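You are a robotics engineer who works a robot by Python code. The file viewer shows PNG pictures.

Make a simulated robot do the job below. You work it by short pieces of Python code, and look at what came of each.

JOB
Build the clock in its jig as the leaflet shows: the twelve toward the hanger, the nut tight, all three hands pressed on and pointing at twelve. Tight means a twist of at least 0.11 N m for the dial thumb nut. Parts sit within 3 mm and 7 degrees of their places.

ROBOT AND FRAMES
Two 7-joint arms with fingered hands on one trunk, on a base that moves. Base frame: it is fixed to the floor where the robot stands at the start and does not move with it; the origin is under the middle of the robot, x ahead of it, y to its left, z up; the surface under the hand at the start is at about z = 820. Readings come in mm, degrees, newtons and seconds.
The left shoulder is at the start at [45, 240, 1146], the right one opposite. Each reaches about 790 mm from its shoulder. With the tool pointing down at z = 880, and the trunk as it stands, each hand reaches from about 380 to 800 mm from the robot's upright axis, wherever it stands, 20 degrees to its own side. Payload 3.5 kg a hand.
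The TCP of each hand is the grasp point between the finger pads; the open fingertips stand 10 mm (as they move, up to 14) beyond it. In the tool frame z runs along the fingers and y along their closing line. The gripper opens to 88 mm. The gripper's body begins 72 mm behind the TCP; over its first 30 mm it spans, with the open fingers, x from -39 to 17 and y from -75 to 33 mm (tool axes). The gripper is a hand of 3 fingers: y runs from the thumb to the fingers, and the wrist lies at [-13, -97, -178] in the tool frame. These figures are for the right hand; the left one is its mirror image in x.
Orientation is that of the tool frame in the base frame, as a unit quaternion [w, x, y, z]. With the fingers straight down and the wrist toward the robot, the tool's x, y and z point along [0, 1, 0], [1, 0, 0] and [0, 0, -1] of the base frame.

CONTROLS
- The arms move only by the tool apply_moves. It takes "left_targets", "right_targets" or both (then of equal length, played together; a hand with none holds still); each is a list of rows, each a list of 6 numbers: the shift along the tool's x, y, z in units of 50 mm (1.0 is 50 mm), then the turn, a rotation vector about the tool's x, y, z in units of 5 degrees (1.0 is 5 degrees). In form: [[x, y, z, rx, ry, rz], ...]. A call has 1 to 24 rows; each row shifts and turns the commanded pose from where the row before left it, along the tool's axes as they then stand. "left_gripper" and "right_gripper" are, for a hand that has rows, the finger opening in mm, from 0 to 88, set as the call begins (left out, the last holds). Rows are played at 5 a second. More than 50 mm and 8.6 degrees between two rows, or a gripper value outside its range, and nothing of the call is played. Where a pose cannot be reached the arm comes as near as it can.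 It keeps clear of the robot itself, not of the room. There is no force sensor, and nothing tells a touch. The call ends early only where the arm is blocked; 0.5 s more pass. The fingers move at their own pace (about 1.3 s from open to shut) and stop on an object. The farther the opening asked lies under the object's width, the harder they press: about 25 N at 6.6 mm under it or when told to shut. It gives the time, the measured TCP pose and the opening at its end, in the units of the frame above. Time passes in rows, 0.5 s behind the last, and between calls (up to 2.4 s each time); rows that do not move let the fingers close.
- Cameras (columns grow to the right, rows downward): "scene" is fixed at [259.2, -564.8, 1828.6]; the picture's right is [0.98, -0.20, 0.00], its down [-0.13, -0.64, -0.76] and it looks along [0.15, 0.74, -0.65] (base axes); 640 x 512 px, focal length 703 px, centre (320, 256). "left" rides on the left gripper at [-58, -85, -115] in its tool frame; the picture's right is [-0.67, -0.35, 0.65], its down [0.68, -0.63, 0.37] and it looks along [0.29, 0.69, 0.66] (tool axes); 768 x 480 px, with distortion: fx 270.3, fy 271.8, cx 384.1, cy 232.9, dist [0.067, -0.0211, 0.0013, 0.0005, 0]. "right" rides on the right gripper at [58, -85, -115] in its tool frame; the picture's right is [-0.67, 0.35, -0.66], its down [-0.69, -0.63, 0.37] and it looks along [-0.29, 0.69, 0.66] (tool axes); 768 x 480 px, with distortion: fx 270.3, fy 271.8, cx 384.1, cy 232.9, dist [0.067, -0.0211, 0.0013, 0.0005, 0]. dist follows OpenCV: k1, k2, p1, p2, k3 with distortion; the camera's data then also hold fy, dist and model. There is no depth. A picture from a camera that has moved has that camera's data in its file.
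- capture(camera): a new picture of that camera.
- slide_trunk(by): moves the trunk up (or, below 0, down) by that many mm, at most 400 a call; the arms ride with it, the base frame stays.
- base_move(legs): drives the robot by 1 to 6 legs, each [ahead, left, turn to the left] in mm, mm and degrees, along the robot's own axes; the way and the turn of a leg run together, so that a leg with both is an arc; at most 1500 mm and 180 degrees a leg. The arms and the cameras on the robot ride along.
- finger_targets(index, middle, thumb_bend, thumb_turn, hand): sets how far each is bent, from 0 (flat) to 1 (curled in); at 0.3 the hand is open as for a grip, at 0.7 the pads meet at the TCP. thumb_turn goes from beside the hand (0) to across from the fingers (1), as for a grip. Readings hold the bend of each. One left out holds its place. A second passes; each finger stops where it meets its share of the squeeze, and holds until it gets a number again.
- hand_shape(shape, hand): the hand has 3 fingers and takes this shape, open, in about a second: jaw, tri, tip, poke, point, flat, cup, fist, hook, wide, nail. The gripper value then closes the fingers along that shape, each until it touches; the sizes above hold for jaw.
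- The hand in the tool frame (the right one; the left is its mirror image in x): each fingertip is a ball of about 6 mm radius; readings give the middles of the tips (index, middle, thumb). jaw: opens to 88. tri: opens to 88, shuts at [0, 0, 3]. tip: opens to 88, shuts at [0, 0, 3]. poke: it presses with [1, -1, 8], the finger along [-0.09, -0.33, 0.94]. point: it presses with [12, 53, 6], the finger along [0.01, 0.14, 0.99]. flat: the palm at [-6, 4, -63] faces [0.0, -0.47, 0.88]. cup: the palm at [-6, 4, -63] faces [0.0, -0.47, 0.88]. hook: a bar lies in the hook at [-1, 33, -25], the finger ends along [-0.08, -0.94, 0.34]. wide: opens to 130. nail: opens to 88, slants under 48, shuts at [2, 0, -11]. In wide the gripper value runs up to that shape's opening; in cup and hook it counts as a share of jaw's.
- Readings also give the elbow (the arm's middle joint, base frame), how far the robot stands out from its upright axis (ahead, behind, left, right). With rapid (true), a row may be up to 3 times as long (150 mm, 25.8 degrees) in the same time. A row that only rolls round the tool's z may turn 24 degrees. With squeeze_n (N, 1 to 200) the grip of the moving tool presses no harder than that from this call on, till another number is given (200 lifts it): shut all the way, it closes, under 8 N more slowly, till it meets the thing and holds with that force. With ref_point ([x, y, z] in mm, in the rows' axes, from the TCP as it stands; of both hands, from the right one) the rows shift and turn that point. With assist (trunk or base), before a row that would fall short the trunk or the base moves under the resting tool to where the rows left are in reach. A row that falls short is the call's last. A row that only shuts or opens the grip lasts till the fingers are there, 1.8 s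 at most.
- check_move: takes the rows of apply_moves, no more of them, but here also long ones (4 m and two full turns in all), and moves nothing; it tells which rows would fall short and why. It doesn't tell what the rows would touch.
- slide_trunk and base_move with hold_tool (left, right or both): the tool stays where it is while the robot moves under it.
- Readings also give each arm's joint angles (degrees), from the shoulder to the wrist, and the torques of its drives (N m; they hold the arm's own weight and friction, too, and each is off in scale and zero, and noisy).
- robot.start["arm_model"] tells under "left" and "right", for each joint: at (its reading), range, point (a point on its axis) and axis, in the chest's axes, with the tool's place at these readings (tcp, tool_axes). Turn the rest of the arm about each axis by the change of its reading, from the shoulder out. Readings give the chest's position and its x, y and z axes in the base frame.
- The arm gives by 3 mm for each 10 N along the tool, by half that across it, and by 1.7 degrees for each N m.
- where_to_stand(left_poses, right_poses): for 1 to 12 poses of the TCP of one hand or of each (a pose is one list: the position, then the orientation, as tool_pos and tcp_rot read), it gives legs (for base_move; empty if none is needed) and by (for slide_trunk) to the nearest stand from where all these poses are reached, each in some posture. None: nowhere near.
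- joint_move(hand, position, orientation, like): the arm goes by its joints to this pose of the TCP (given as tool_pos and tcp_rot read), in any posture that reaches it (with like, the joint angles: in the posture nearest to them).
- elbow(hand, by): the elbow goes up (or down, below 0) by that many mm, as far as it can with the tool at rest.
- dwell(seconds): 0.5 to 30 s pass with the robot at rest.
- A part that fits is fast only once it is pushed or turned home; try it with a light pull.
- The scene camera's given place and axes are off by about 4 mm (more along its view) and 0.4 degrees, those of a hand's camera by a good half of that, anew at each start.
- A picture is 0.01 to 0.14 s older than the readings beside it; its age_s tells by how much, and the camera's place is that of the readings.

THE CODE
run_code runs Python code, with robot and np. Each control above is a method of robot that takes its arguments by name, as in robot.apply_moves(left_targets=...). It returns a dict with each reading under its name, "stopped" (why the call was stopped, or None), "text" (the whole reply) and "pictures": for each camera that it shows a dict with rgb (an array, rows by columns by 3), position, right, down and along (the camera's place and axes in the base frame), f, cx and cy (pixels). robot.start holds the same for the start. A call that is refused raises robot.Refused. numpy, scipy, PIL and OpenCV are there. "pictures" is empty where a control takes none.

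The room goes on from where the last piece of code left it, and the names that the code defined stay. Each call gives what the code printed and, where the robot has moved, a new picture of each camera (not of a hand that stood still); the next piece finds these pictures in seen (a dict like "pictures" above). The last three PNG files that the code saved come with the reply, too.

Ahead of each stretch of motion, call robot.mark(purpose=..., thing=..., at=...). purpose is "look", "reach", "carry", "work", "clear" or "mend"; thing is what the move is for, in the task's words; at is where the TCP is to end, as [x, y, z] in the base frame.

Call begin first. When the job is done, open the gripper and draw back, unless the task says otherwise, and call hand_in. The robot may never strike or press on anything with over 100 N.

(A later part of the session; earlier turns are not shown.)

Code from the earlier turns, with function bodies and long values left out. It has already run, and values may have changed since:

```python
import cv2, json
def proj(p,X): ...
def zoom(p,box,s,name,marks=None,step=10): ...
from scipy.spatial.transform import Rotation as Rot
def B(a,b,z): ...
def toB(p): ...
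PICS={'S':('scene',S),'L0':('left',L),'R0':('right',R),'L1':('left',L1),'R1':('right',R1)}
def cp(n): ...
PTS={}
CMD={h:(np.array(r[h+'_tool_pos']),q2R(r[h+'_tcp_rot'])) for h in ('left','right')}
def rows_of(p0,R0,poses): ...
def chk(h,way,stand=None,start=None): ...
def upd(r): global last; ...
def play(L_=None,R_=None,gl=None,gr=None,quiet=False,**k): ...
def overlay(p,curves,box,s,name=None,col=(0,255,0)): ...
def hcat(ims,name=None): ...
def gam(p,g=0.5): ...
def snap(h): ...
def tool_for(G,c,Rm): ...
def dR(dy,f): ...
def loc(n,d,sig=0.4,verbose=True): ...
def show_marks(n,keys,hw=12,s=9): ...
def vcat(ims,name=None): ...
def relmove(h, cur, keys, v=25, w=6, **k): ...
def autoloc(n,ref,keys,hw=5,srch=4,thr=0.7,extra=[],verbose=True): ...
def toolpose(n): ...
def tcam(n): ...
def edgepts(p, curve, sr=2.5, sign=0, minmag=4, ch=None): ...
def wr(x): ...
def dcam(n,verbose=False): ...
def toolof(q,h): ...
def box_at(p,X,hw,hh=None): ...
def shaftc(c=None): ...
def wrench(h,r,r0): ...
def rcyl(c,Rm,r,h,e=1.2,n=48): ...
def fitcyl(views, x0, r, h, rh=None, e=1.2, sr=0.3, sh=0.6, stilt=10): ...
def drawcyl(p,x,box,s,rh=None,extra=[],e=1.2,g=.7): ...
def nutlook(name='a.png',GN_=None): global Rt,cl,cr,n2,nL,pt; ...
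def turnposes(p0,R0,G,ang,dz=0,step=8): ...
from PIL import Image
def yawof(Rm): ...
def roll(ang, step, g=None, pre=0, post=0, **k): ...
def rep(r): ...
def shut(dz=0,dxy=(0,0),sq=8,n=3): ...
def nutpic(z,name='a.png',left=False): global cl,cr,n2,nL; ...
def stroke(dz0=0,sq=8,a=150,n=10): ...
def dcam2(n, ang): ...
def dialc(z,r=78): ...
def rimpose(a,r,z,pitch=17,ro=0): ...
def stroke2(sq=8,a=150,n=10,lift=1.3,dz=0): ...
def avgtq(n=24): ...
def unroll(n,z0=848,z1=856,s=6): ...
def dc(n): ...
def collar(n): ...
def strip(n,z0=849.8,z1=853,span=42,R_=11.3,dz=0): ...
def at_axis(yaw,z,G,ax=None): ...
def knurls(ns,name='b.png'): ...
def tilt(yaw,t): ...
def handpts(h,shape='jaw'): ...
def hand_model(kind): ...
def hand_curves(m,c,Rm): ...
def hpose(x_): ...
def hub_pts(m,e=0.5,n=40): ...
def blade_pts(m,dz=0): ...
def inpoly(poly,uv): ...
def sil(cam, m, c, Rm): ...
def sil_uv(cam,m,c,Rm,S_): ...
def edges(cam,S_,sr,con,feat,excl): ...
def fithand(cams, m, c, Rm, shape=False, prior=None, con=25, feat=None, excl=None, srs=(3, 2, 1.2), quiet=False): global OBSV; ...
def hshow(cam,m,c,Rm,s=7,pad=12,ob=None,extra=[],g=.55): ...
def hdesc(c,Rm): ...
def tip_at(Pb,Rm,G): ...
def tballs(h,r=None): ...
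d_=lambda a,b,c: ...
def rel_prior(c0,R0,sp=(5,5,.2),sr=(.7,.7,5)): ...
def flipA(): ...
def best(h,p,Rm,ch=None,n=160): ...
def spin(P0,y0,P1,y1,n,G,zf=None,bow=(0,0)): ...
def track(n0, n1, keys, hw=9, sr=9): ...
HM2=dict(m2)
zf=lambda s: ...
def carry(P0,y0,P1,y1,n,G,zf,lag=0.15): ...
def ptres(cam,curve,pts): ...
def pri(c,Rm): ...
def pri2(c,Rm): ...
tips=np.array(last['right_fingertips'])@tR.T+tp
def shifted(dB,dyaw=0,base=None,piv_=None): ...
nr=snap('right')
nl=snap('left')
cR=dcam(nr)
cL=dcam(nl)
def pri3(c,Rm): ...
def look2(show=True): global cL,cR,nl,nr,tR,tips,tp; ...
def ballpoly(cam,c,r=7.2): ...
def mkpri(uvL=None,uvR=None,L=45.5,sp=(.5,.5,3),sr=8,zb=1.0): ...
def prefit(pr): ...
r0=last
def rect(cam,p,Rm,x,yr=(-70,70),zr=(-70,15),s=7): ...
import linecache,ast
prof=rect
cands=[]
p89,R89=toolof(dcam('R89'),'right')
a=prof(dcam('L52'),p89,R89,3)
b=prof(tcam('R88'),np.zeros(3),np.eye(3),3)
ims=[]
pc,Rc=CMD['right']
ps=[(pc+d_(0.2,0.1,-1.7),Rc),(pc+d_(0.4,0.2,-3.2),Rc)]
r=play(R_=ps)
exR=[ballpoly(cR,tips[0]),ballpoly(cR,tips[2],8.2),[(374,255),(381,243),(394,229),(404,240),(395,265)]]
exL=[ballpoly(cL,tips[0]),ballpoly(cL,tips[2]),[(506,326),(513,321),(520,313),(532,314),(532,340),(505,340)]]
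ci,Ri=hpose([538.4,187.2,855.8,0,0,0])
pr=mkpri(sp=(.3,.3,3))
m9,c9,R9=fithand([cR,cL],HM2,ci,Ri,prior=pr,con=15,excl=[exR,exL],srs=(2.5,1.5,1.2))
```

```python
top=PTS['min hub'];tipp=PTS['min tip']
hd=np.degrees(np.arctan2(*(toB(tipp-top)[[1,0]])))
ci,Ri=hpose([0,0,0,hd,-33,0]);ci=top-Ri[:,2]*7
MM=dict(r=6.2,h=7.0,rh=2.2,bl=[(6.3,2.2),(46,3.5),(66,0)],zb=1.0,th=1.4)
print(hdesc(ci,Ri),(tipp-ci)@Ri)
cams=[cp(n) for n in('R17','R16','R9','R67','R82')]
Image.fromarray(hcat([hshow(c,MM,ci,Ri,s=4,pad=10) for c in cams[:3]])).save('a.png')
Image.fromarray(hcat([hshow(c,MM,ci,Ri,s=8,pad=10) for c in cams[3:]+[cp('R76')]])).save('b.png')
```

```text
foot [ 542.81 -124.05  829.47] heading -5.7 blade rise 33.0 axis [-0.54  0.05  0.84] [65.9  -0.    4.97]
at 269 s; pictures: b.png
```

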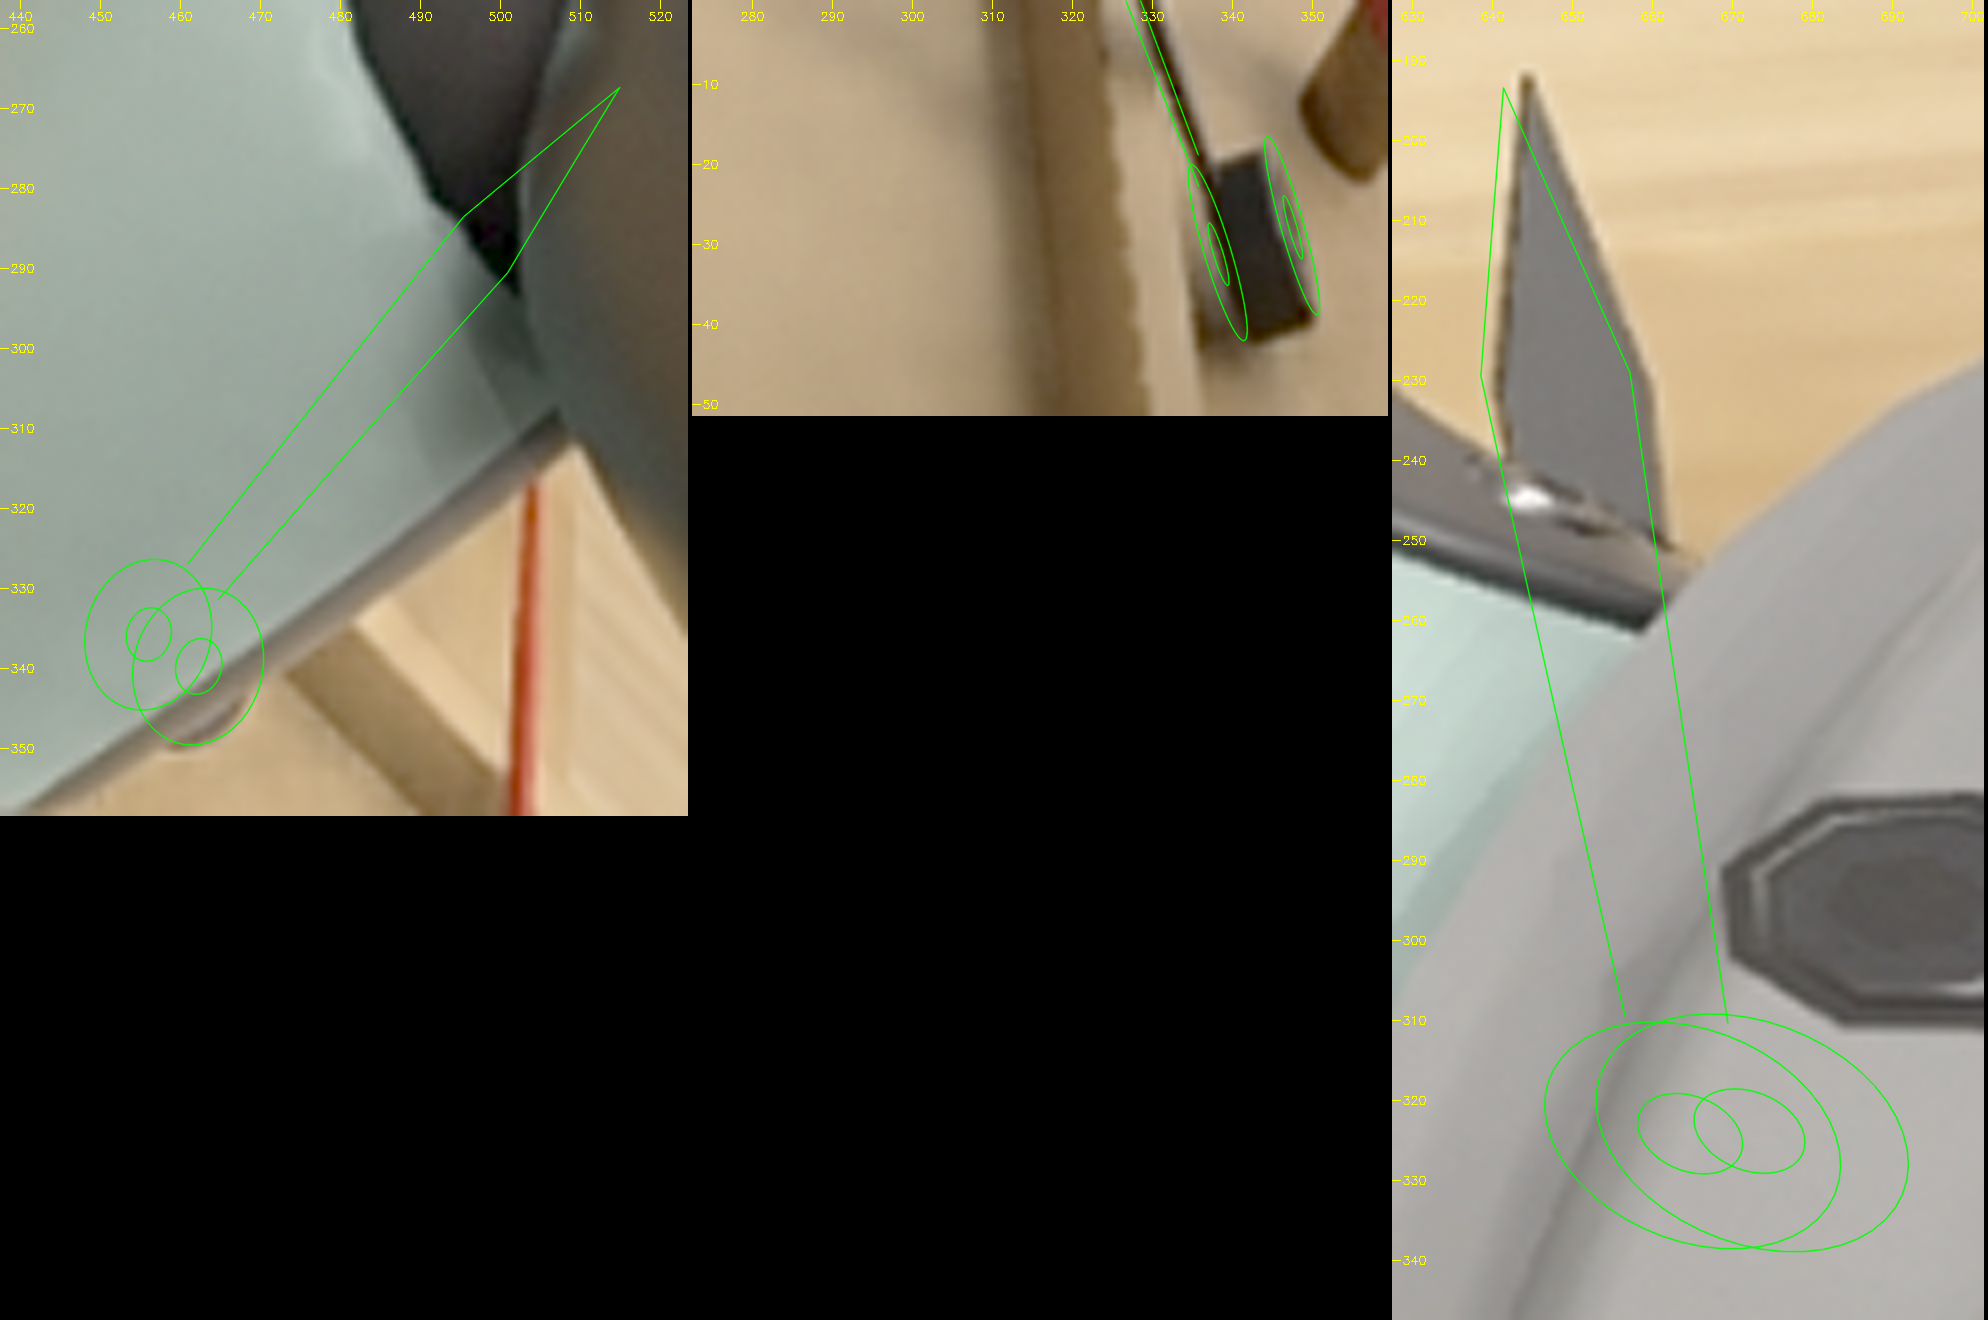

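```python
ci,Ri=hpose([0,0,0,hd,-36.5,0]);ci=top-Ri[:,2]*6.5
MM=dict(r=6.2,h=6.5,rh=2.2,bl=[(6.3,2.2),(46,3.7),(66,0)],zb=1.0,th=1.2)
cams=[cp(n) for n in('R17','R16','R9','R82','R83')]
prm=lambda c,Rm: np.r_[(c-ci)/3,np.degrees(Rot.from_matrix(Rm@Ri.T).as_rotvec())/6]
mm,cm,Rm_=fithand(cams,MM,ci,Ri,shape=True,prior=prm,con=15,srs=(4,3,2,1.2))
print(hdesc(cm,Rm_),'centre',toB(cm+Rm_[:,2]*mm['h']/2),'tip',toB(cm+Rm_@[mm['bl'][2][0],0,1]))
Image.fromarray(hcat([hshow(c,mm,cm,Rm_,s=3,pad=10,ob=o) for c,o in zip(cams[:3],OBSV)])).save('a.png')
uv=proj(cams[0],cm)[0].astype(int);b=(uv[0]-35,uv[1]-35,uv[0]+35,uv[1]+35)
Image.fromarray(hcat([overlay(gam(cams[0],.45),hand_curves(mm,cm,Rm_),b,11),hshow(cams[3],mm,cm,Rm_,s=10,pad=10,ob=OBSV[3])])).save('b.png')
```

```text
n [83, 77, 56, 42, 45] rms 0.35 sd [0.05 0.04 0.07 0.51 0.75 0.26 0.02 0.11 0.18 0.02 5.16 0.2  5.  ] {'r': np.float64(6.615245102337079), 'h': np.float64(5.786308342914953), 'rh': 2.2, 'bl': [(6.3, np.float64(2.1096571295848396)), (np.float64(34.27280759863397), np.float64(3.148000405538836)), (np.float64(66.0), 0)], 'zb': np.float64(1.2458628669736318), 'th': 1.2}
foot [ 542.24 -123.75  829.72] heading -5.7 blade rise 32.9 axis [-0.55 -0.02  0.84] centre [ 540.66 -123.81  832.14] tip [ 596.85 -129.28  866.38]
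at 269 s; pictures: b.png
```

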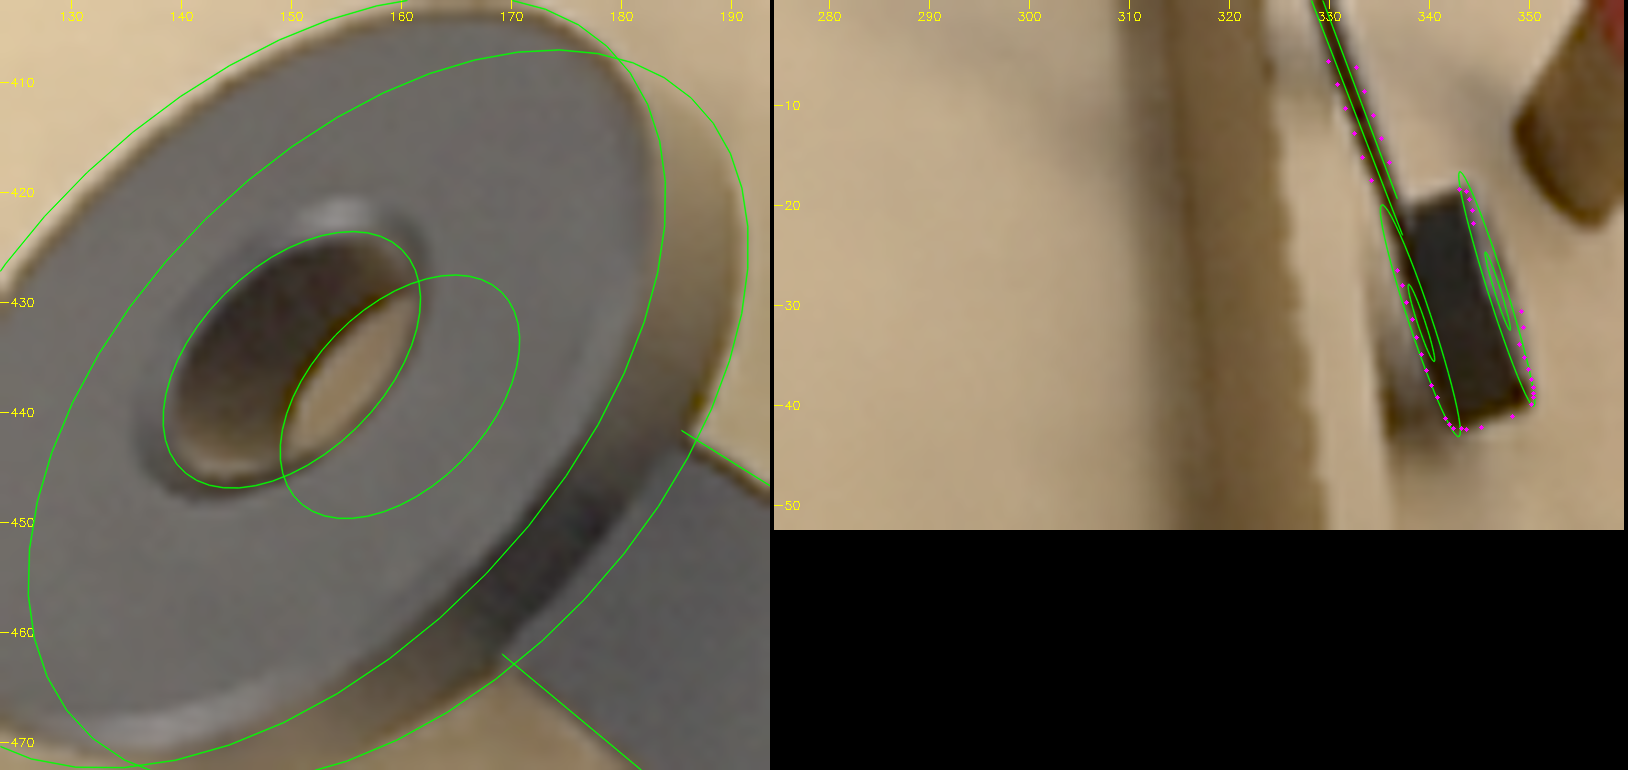

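```python
PT=np.array([0.5,0,2.7])
for t in (0,-10,-16,-24,-33):
    p,Rm=tip_at([540.7,-123.8,832.6],tilt(84.3,t),PT);print('pick',t,toB(-Rm[:,2]).round(2),best('right',p,Rm))
    p,Rm=tip_at([538.4,187,867],tilt(90.7,t+33),PT);print('place',t+33,best('right',p,Rm))
```

```text
pick 0 [0. 0. 1.] 47 [39, 52, -27, 92, 117, -90, -30] ez991           | 51 [41, 55, -31, 93, -112, 86, 99] ez1004
place 33 28 [78, 5, -44, 33, 132, -106, -12] ez1046          | 31 [90, 10, -89, 33, -60, 90, 100] ez1092
pick -10 [-0.17  0.02  0.98] 43 [33, 53, -23, 101, 107, -83, -34] ez981          | 43 [34, 55, -26, 101, -118, 79, 100] ez990
place 23 36 [75, 13, -51, 53, 127, -93, -11] ez1036          | 42 [91, 19, -89, 53, -61, 72, 111] ez1110
pick -16 [-0.27  0.03  0.96] 39 [25, 24, 5, 105, 96, -116, -31] ez884            | 39 [30, 55, -23, 105, -122, 76, 101] ez980
place 17 39 [74, 16, -53, 61, 121, -87, -11] ez1034          | 45 [93, 22, -91, 62, -61, 63, 116] ez1123
pick -24 [-0.4   0.04  0.91] 34 [21, 24, 5, 110, 90, -107, -40] ez876            | 34 [25, 53, -19, 110, -128, 71, 100] ez964
place 9 44 [79, 23, -67, 71, 120, -71, -14] ez1063          | 49 [96, 26, -95, 71, -61, 50, 122] ez1144
pick -33 [-0.54  0.05  0.84] 30 [16, 28, 1, 114, 83, -91, -49] ez877             | 30 [18, 49, -15, 114, -134, 67, 98] ez943
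place 0 51 [84, 28, -77, 80, 112, -56, -14] ez1093          | 42 [102, 28, -104, 80, -59, 34, 130] ez1178
at 269 s; pictures: none, as the robot has not moved
```

```python
pc,Rc=CMD['right']
Rp=tilt(84.3,-16);ax_=-Rp[:,2]
Cm=np.array([540.4,-123.8,832.7])
plook=B(*Cm)+ax_*36-Rp@PT
up=[(pc+[0,0,5],Rc),(pc+[0,0,13],Rc),(pc+[0,0,26],Rc)]
p0=up[-1][0];rv=Rot.from_matrix(Rp@Rc.T).as_rotvec();n=13;ps=[]
for i in range(1,n+1):
    s=i/n;e=s*s*(3-2*s)*.7+.3*s;er=.75*s+.25*s*s*(3-2*s)
    ps.append((p0+(plook-p0)*e+[0,0,28*np.sin(np.pi*s)**.8 if s<1 else 0],Rot.from_rotvec(rv*er).as_matrix()@Rc))
print(np.abs(np.array(rows_of(pc,Rc,up+ps))).max(0));print([toB(p).round(0).tolist() for p,_ in ps])
chk('right',up+ps)
```

```text
[0.53 0.48 0.26 0.2  0.22 1.45]
[[539.0, 173.0, 887.0], [539.0, 155.0, 892.0], [538.0, 133.0, 897.0], [537.0, 107.0, 900.0], [536.0, 77.0, 902.0], [535.0, 46.0, 902.0], [534.0, 14.0, 901.0], [533.0, -17.0, 899.0], [533.0, -46.0, 896.0], [532.0, -73.0, 891.0], [531.0, -95.0, 886.0], [531.0, -112.0, 879.0], [530.0, -123.0, 870.0]]
every row is in reach
right fingertips at the last pose, as now bent (base frame): [[529.0, 89.0, 880.0], [533.0, 81.0, 911.0], [534.0, 76.0, 881.0]]
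at 269 s; pictures: scene
```

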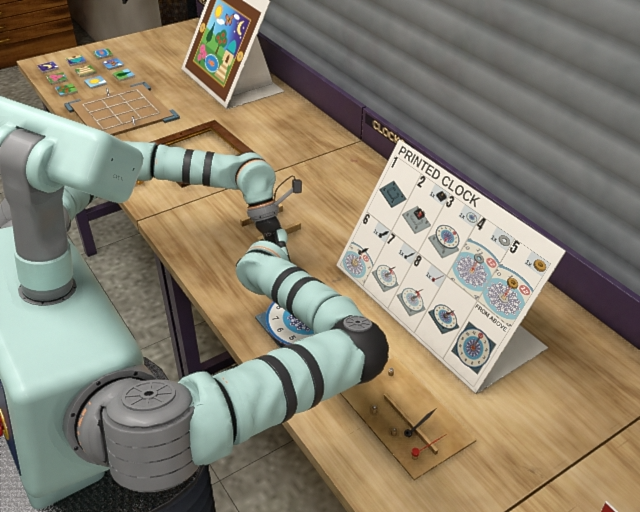

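```python
robot.mark(purpose='clear',thing='hour hand',at=up[-1][0].tolist())
r=play(R_=up)
look2()
ci,Ri=hpose([538.4,187.2,855.9,0,0,0]);pr=mkpri(sp=(.3,.3,3))
exR=[ballpoly(cR,tips[0]),ballpoly(cR,tips[2],8.2)];exL=[]
m9,c9,R9=fithand([cR,cL],HM2,ci,Ri,prior=pr,con=15,excl=[exR,exL],srs=(2.5,1.5,1.2))
print(hdesc(c9,R9),'top',toB(c9+R9[:,2]*HM2['h']),'tip',toB(c9+R9@[45.5,0,1]))
Image.fromarray(hcat([hshow(cR,m9,c9,R9,s=11,pad=16,ob=OBSV[0]),hshow(cL,m9,c9,R9,s=10,pad=16,ob=OBSV[1])])).save('b.png')
uv=proj(cR,B(538.4,187.2,862))[0].astype(int)
Image.fromarray(zoom(gam(cR,.5),(uv[0]-28,uv[1]-25,uv[0]+32,uv[1]+25),20,None)).save('a.png')
```

```text
t 270.1 chest [25.0, 129.4, 1143.2]
right [430.6 372.2 875.8] B [539.31 181.91 875.8 ] err [ 0.41 -1.23 -2.1 ] rot err [-0.19  0.13 -0.03] w 3.1 
   q [90.0, 20.6, -83.3, 95.8, 76.0, -101.9, 131.1] el [442.0, 57.3, 1109.7] tips [[3.6, 7.6, -9.6], [-7.2, -2.8, -43.0], [2.3, -8.1, -11.9]]
R94 L57
R94 dial seen at [538.91 184.93 847.29] twelve 0.90 tilt [-0.35  0.05] n 17 rms 0.14
L57 dial seen at [538.26 185.06 848.24] twelve 0.95 tilt [-0.1   0.01] n 16 rms 0.16
PM true [537.36 187.04 887.16] cmd-true [ 0.94 -1.45  1.95] yaw -0.4 idx [546.16 188.19 885.5 ] thumb [530.47 186.99 887.92] w 3.1
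n [32, 61] rms 0.34 sd [0.09 0.15 0.16 1.02 0.55 0.32] 
foot [538.58 187.53 856.6 ] heading 0.4 blade rise 0.3 axis [-0.01 -0.04  1.  ] top [538.55 187.28 863.57] tip [584.08 187.8  857.86]
at 270 s; pictures: scene, right, b.png, a.png
```

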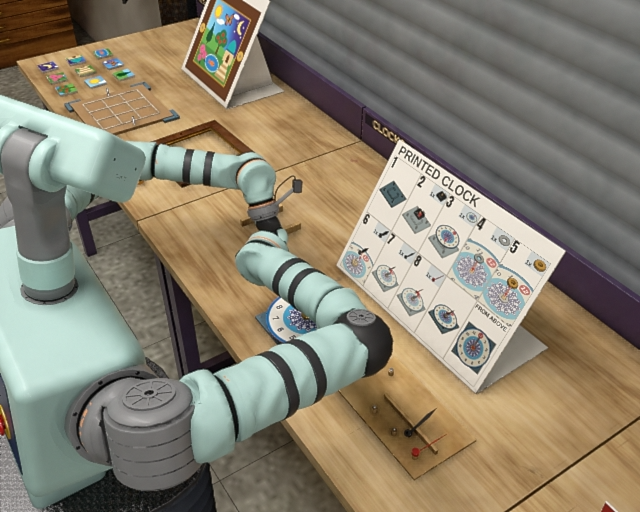

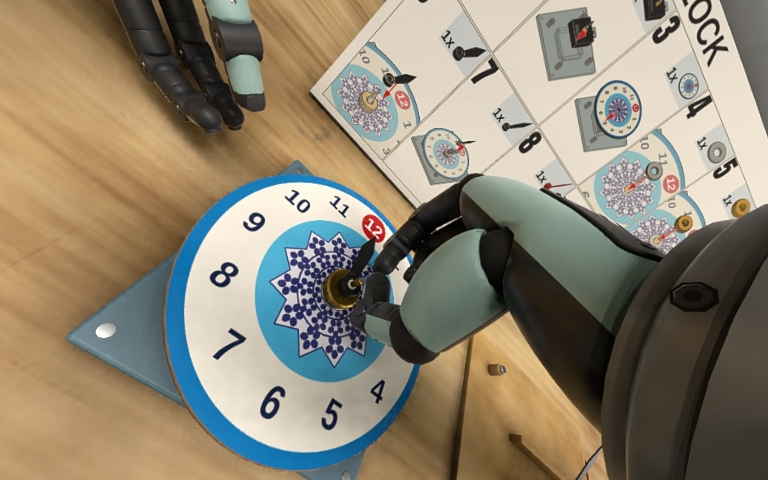

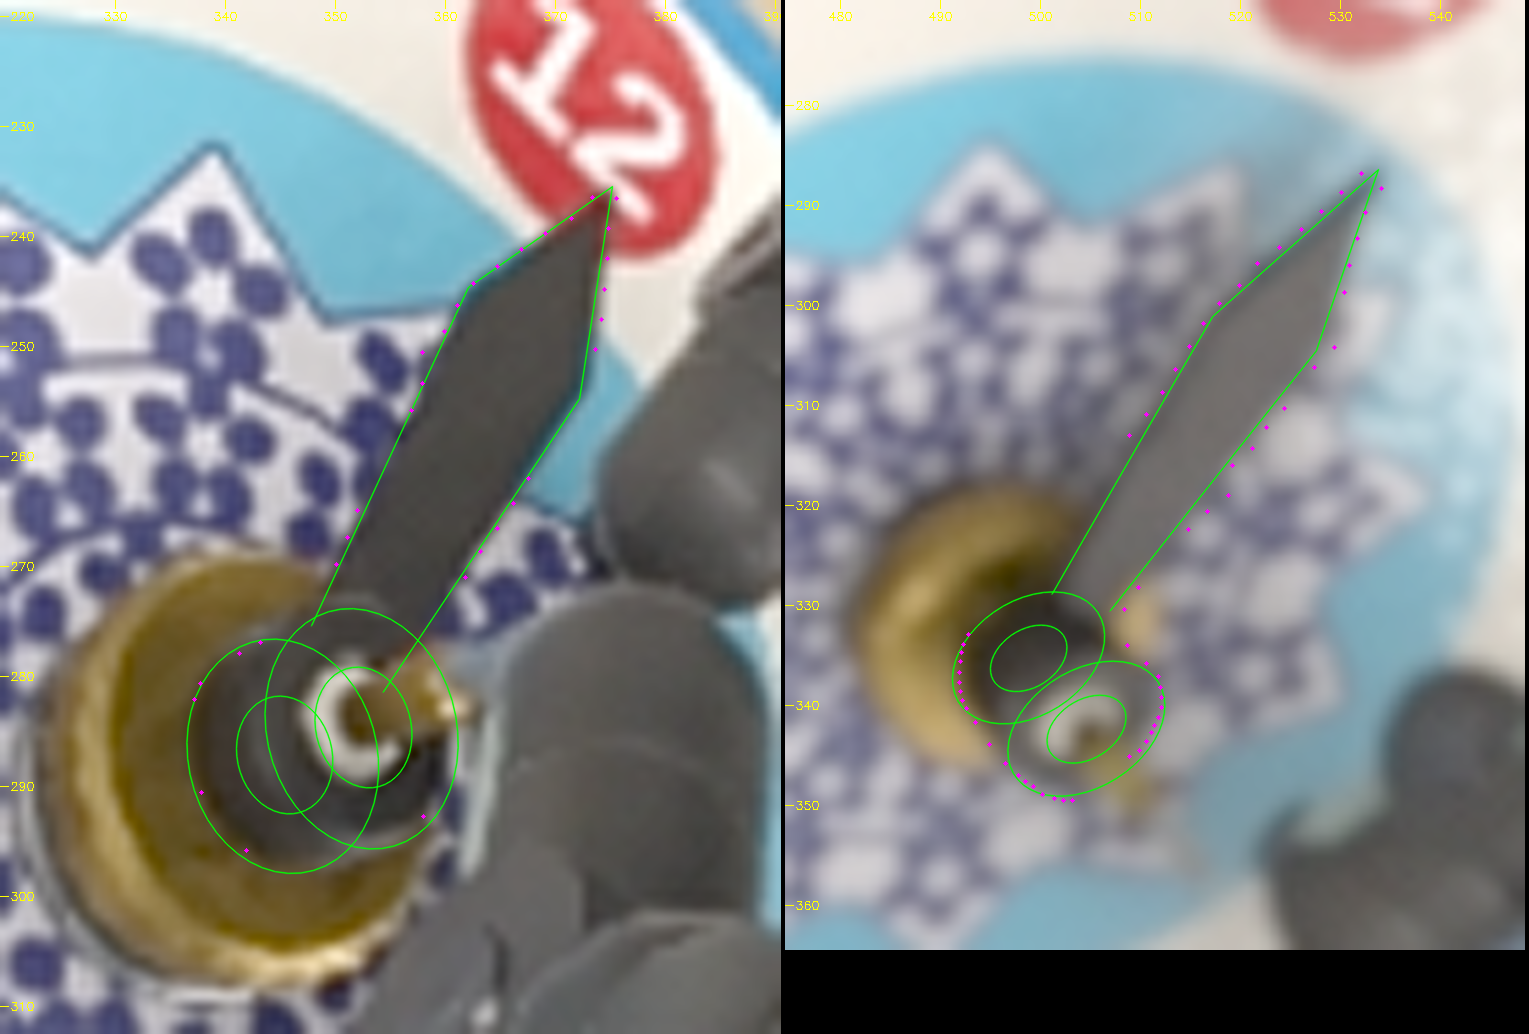

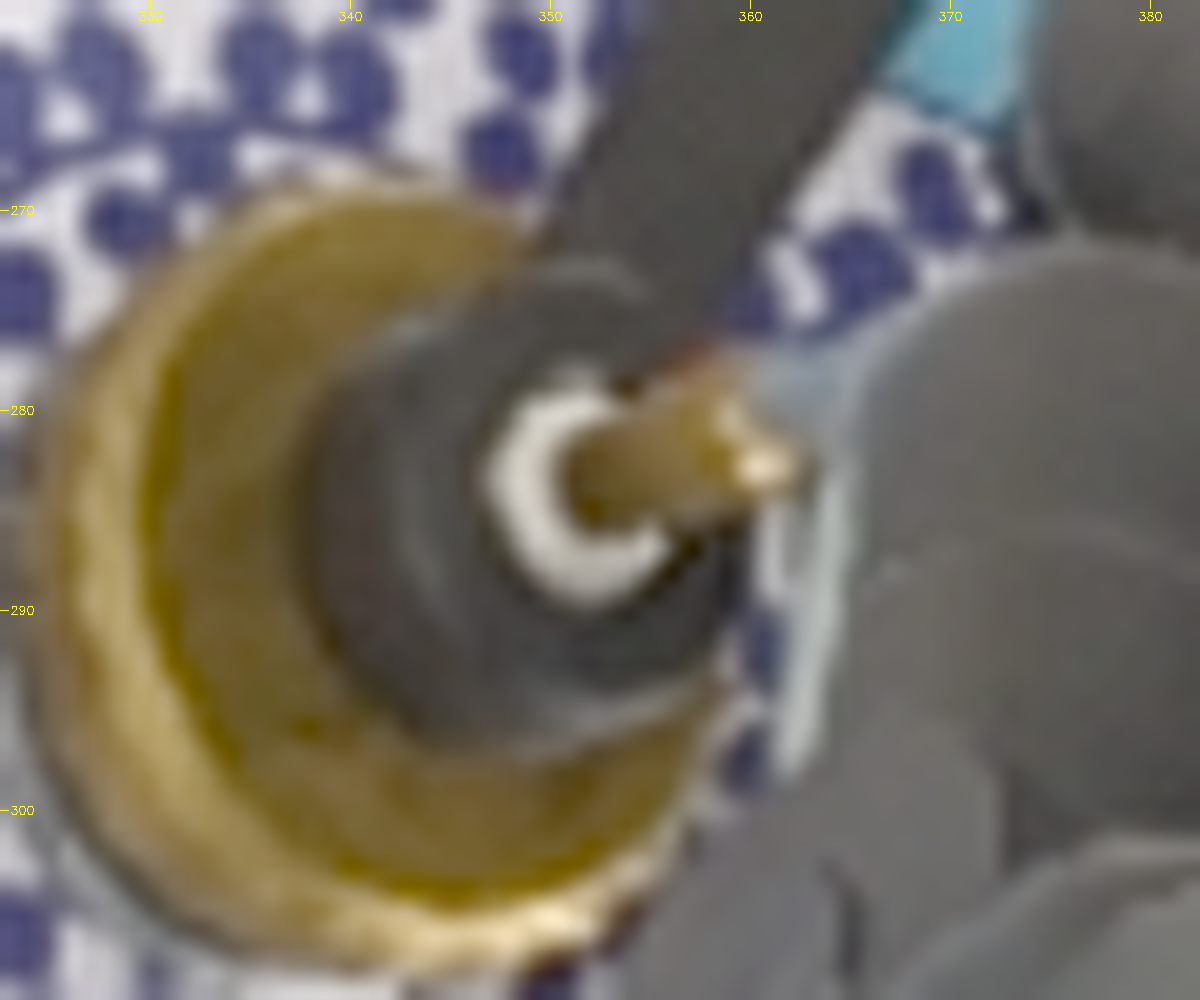

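```python
robot.mark(purpose='reach',thing='minute hand',at=(B(*Cm)-Rp@PT).tolist())
r=play(R_=ps,quiet=True)
r=robot.hand_shape(shape='tip',hand='right');upd(r);print(r['text'][:900])
nr=snap('right');print(nr)
Image.fromarray(gam(cp(nr),.6)['rgb']).resize((1536,960),Image.BICUBIC).save('a.png')
Image.fromarray(hshow(cp(nr),mm,cm,Rm_,s=7,pad=25)).save('b.png')
```

```text
t: 274.2
left_tool_pos: [412.4, 480.0, 879.4]
left_tcp_rot: [0.084, -0.009, 0.824, -0.56]
left_gripper_width: 22.4
left_shape: fingers
left_bend: [0.56, 0.61, 0.61, 1.0]
left_fingertips: [[-5.2, 21.2, 3.0], [8.9, 15.8, 2.4], [1.5, -15.3, 2.5]]
left_joint angles: [59.5, 63.4, -57.0, 89.1, -94.5, 78.5, -102.4]
left_joint torques: [11.75, 6.68, 5.81, 1.25, 0.22, -0.04, 0.0]
left_elbow: [79.4, 645.8, 1080.4]
right_tool_pos: [539.1, 83.4, 869.0]
right_tcp_rot: [0.137, -0.142, 0.98, 0.022]
right_gripper_width: 77.6
right_shape: tip
right_bend: [0.32, 0.93, 0.36, 0.98]
right_fingertips: [[0.5, 46.9, 2.9], [-7.2, -2.3, -39.1], [0.7, -48.6, 1.3]]
right_joint angles: [77.3, 82.5, -89.1, 111.9, 119.5, -31.5, -53.0]
right_joint torques: [9.64, 4.67, 7.32, -0.63, 0.25, 0.11, 0.05]
right_elbow: [407.7, -249.0, 1174.9]
trunk travel left (down, up): [-221.0, 234.0]
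robot x, y, heading: [11.0, 123.9, 22.
R95
at 274 s; pictures: scene, right, a.png, b.png
```

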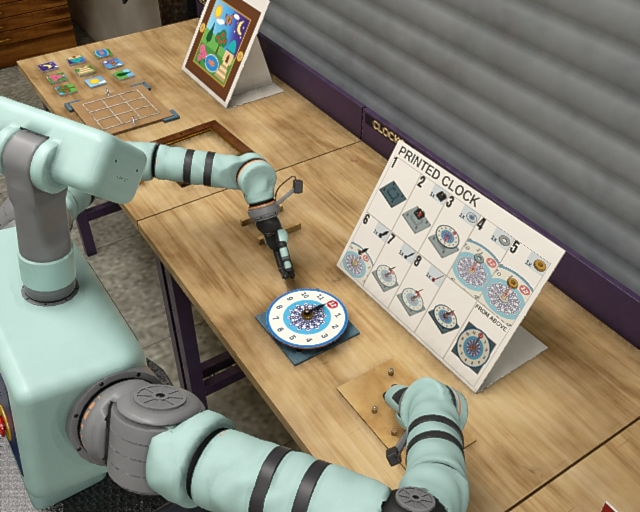

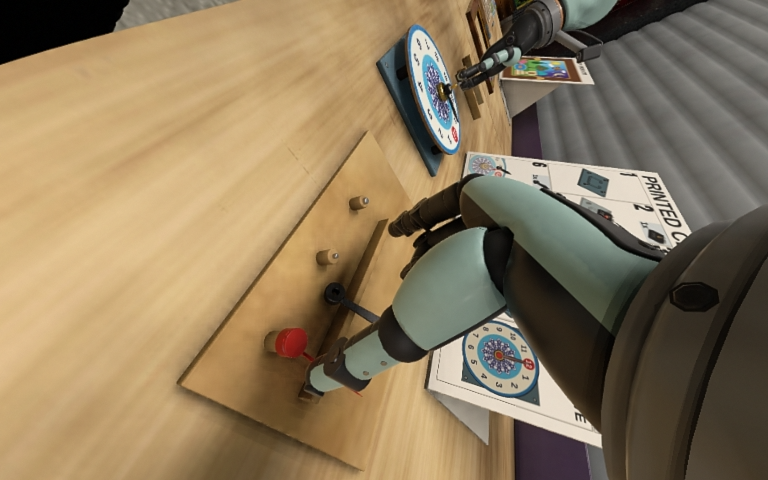

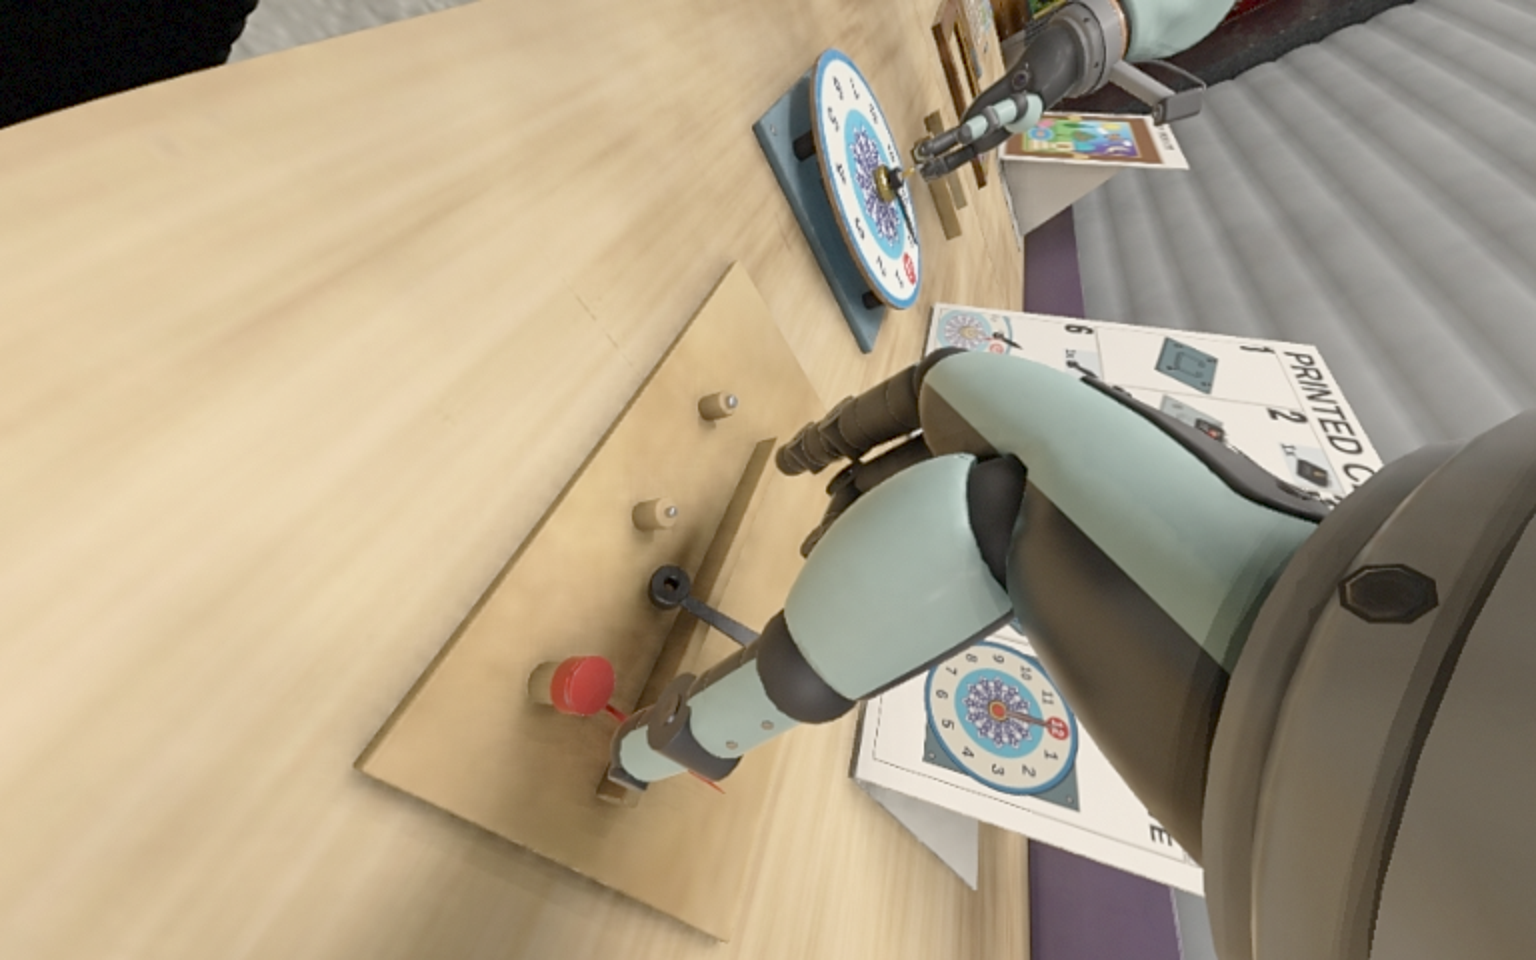

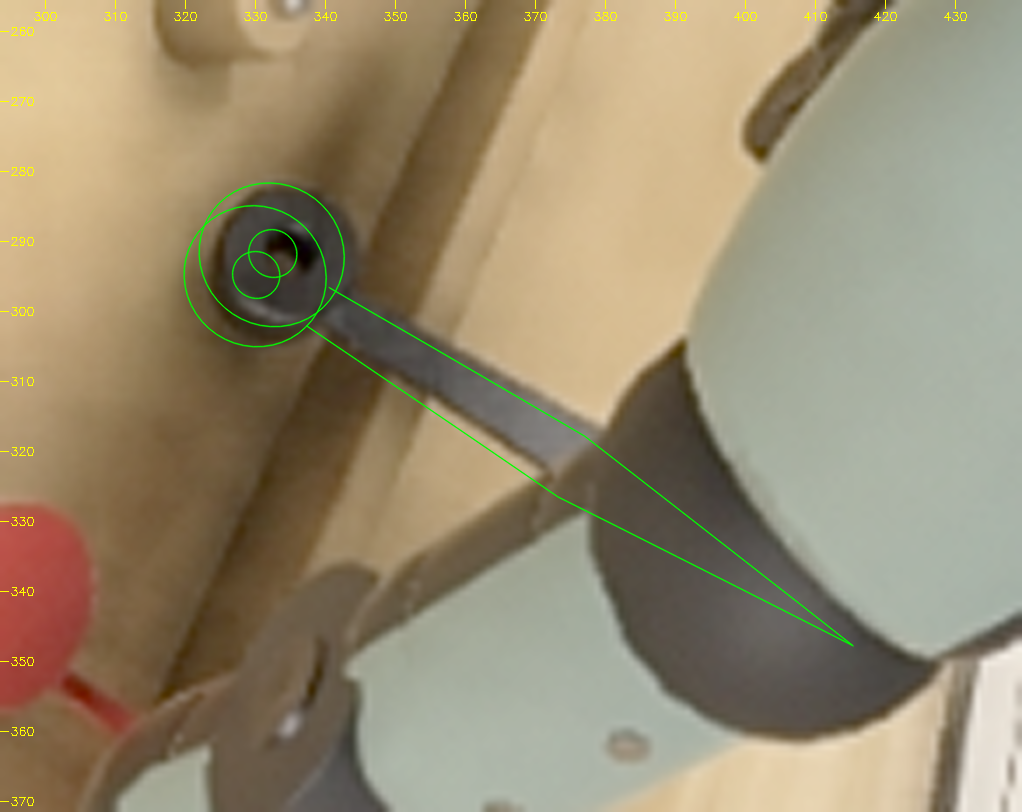

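```python
PTS['shaft tip2']=B(538.4,187.2,878)
Image.fromarray(show_marks('R95',['peg hr','peg min','sec top','sec tip','min hub','rail c'],hw=16,s=9)).save('a.png')
for k in ['peg hr','peg min','sec top','sec tip','min hub','rail c']:print(k,proj(cp('R95'),PTS[k]))
nl=snap('left');Image.fromarray(zoom(gam(cp(nl),.6),(630,330,768,480),7,None,marks=[proj(cp(nl),PTS[k])[0] for k in ['peg hr','peg min','sec top','min hub']])).save('b.png')
```

```text
peg hr [[364.5  199.81]]
peg min [[333.46 254.87]]
sec top [[292.08 340.43]]
sec tip [[360.25 396.43]]
min hub [[333.43 291.3 ]]
rail c [[386.01 217.53]]
at 274 s; pictures: a.png, b.png
```

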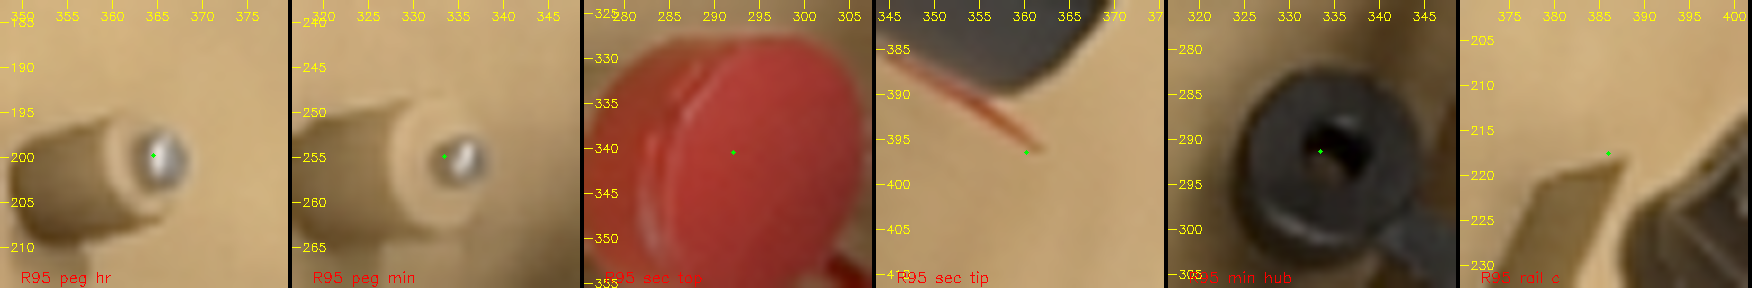

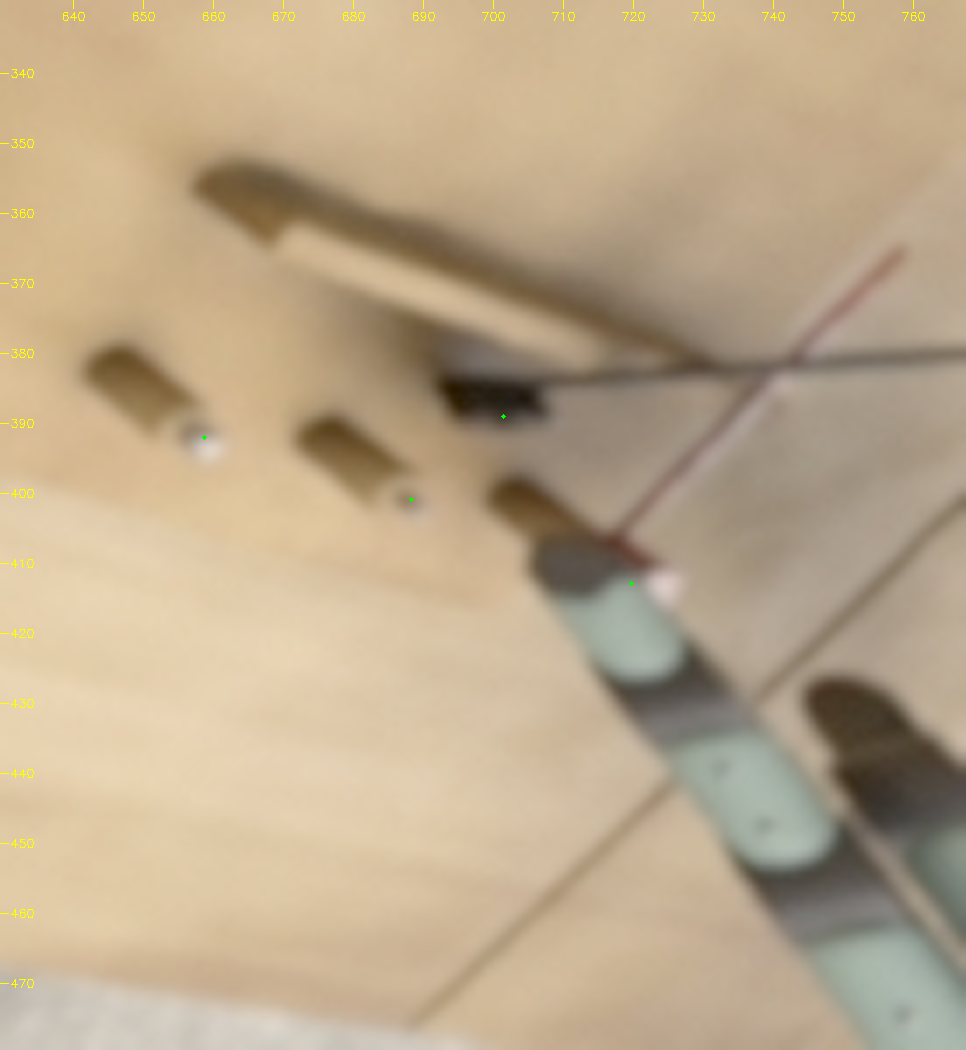

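```python
loc('R95',[('peg hr',(365.6,200.3)),('peg min',(335.4,255.2)),('sec top',(295.6,341.0)),('sec tip',(362.2,396.3)),('min hub',(335.2,291.4)),('rail c',(388.2,218.2))])
tp,tR=toolpose('R95');print('tool',toB(tp),'cmd-true',toB(CMD['right'][0]-tp),np.degrees(Rot.from_matrix(tR@CMD['right'][1].T).as_rotvec()))
cams=[cp(n) for n in('R17','R16','R9','R82','R83','R95')]
ci,Ri=cm,Rm_
MM=dict(r=6.5,h=6.0,rh=2.2,bl=[(6.3,2.1),(46,3.5),(66,0)],zb=1.0,th=1.2)
prm=lambda c,Rm: np.r_[(c-ci)/3,np.degrees(Rot.from_matrix(Rm@Ri.T).as_rotvec())/6,(c+Rm@[66,0,1]-tipp)/1.0]
ex95=[[(378,317),(391,303),(430,300),(430,370),(370,326)]]
mm,cm,Rm_=fithand(cams,MM,ci,Ri,shape=True,prior=prm,con=15,srs=(3,2,1.2),excl=[[]]*5+[ex95])
print(hdesc(cm,Rm_),'centre',toB(cm+Rm_[:,2]*mm['h']/2),'tip',toB(cm+Rm_@[mm['bl'][2][0],0,1]))
Image.fromarray(hcat([hshow(cams[5],mm,cm,Rm_,s=8,pad=10,ob=OBSV[5]),hshow(cams[3],mm,cm,Rm_,s=10,pad=10,ob=OBSV[3])])).save('b.png')
Image.fromarray(hshow(cp(nl),mm,cm,Rm_,s=14,pad=14)).save('a.png')
```

```text
R95 PE [-1.05 -0.33 -0.51 -0.01 -0.04  0.04] res [0.5  0.16 0.74 0.18 0.37 0.84]
tool [ 530.21 -125.8   869.18] cmd-true [0.05 3.01 0.86] [0.13 0.27 0.08]
n [89, 79, 55, 44, 40, 49] rms 0.32 sd [0.04 0.03 0.06 0.38 0.47 0.18 0.02 0.09 0.14 0.02 5.35 0.21 5.  ] {'r': np.float64(6.492549590434717), 'h': np.float64(6.392121667224986), 'rh': 2.2, 'bl': [(6.3, np.float64(2.144282304965224)), (np.float64(43.30617760131134), np.float64(3.4437547483993685)), (np.float64(66.0), 0)], 'zb': np.float64(0.31424540264740036), 'th': 1.2}
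foot [ 542.54 -123.83  830.01] heading -5.8 blade rise 37.5 axis [-0.61  0.01  0.79] centre [ 540.59 -123.8   832.55] tip [ 594.05 -129.07  870.95]
at 274 s; pictures: b.png, a.png
```

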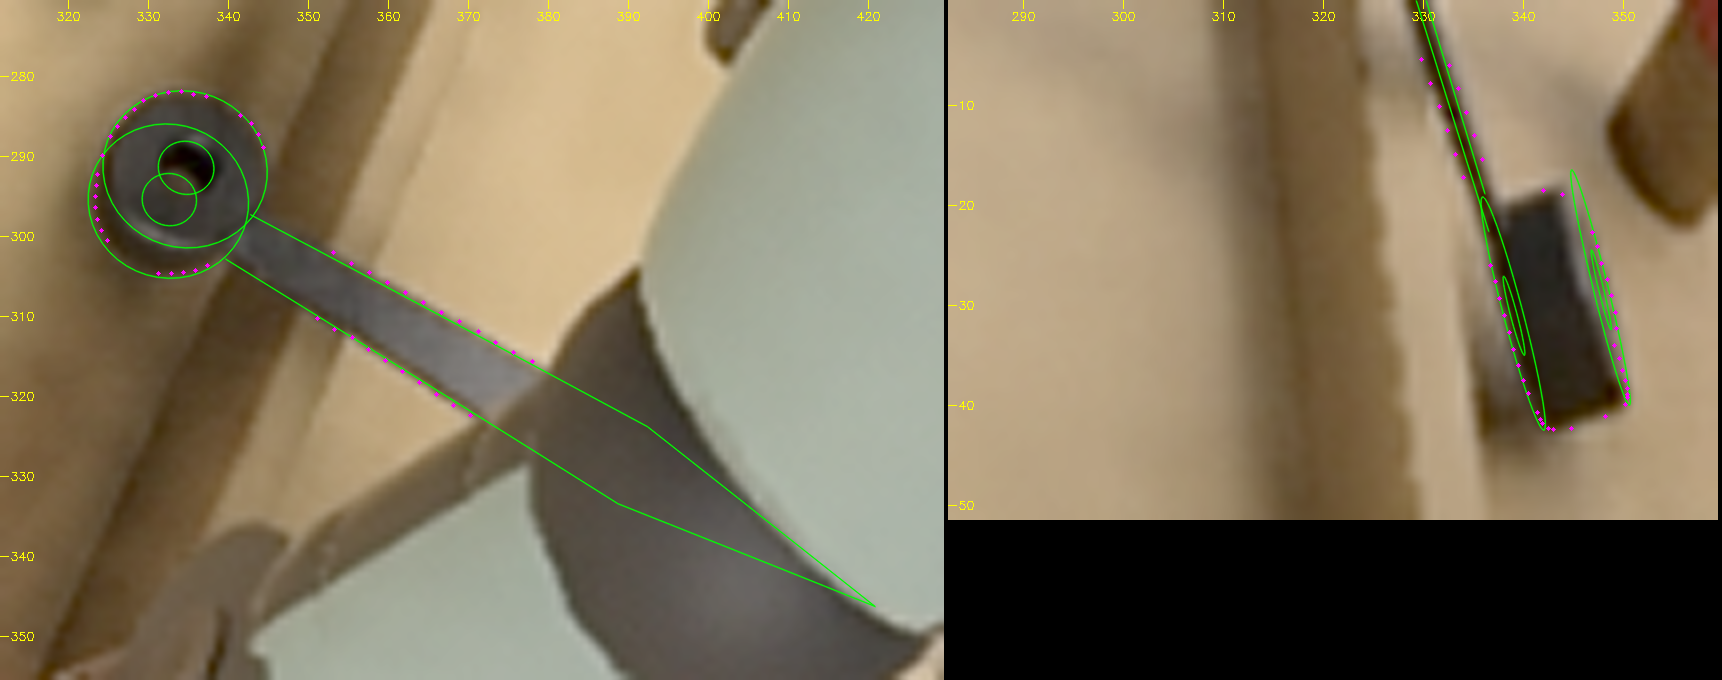

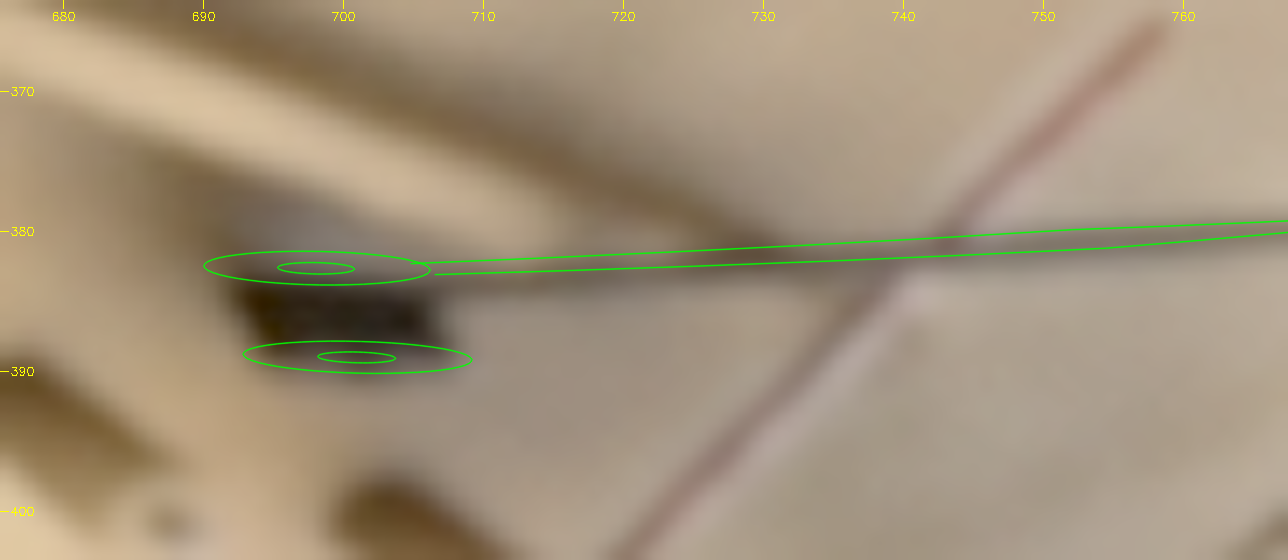

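```python
offm=CMD['right'][0]-tp
Rp=tilt(84.2,-18);ax_=-Rp[:,2];Cm=np.array([540.6,-123.8,832.5]);PT=np.array([0.5,-0.3,2.7])
pg=B(*Cm)-Rp@PT+offm+ax_*3
pc,Rc=CMD['right'];rv=Rot.from_matrix(Rp@Rc.T).as_rotvec()
ps=[(pc+(pg-pc)*f,Rot.from_rotvec(rv*f).as_matrix()@Rc) for f in(.06,.18,.4,.66,.88,1)]
r=play(R_=ps,gr=22,squeeze_n=25)
nr=snap('right');print(nr)
Image.fromarray(hshow(cp(nr),mm,cm,Rm_,s=8,pad=45)).save('b.png')
Image.fromarray(show_marks(nr,['peg hr','peg min','sec top','sec tip','min hub','rail c'],hw=16,s=9)).save('a.png')
```

```text
t 276.6 chest [26.2, 127.3, 1141.7]
right [544.3  91.1 836. ] B [ 538.37 -121.31  836.  ] err [-0.6  -1.27 -2.94] rot err [ 0.06  0.23 -0.09] w 21.0 
   q [76.0, 78.6, -92.5, 109.0, 114.4, -25.1, -54.6] el [421.1, -238.4, 1158.0] tips [[0.0, 17.1, 3.2], [-6.8, -2.8, -39.9], [-0.6, -17.0, 3.6]]
R96
at 277 s; pictures: scene, right, b.png, a.png
```

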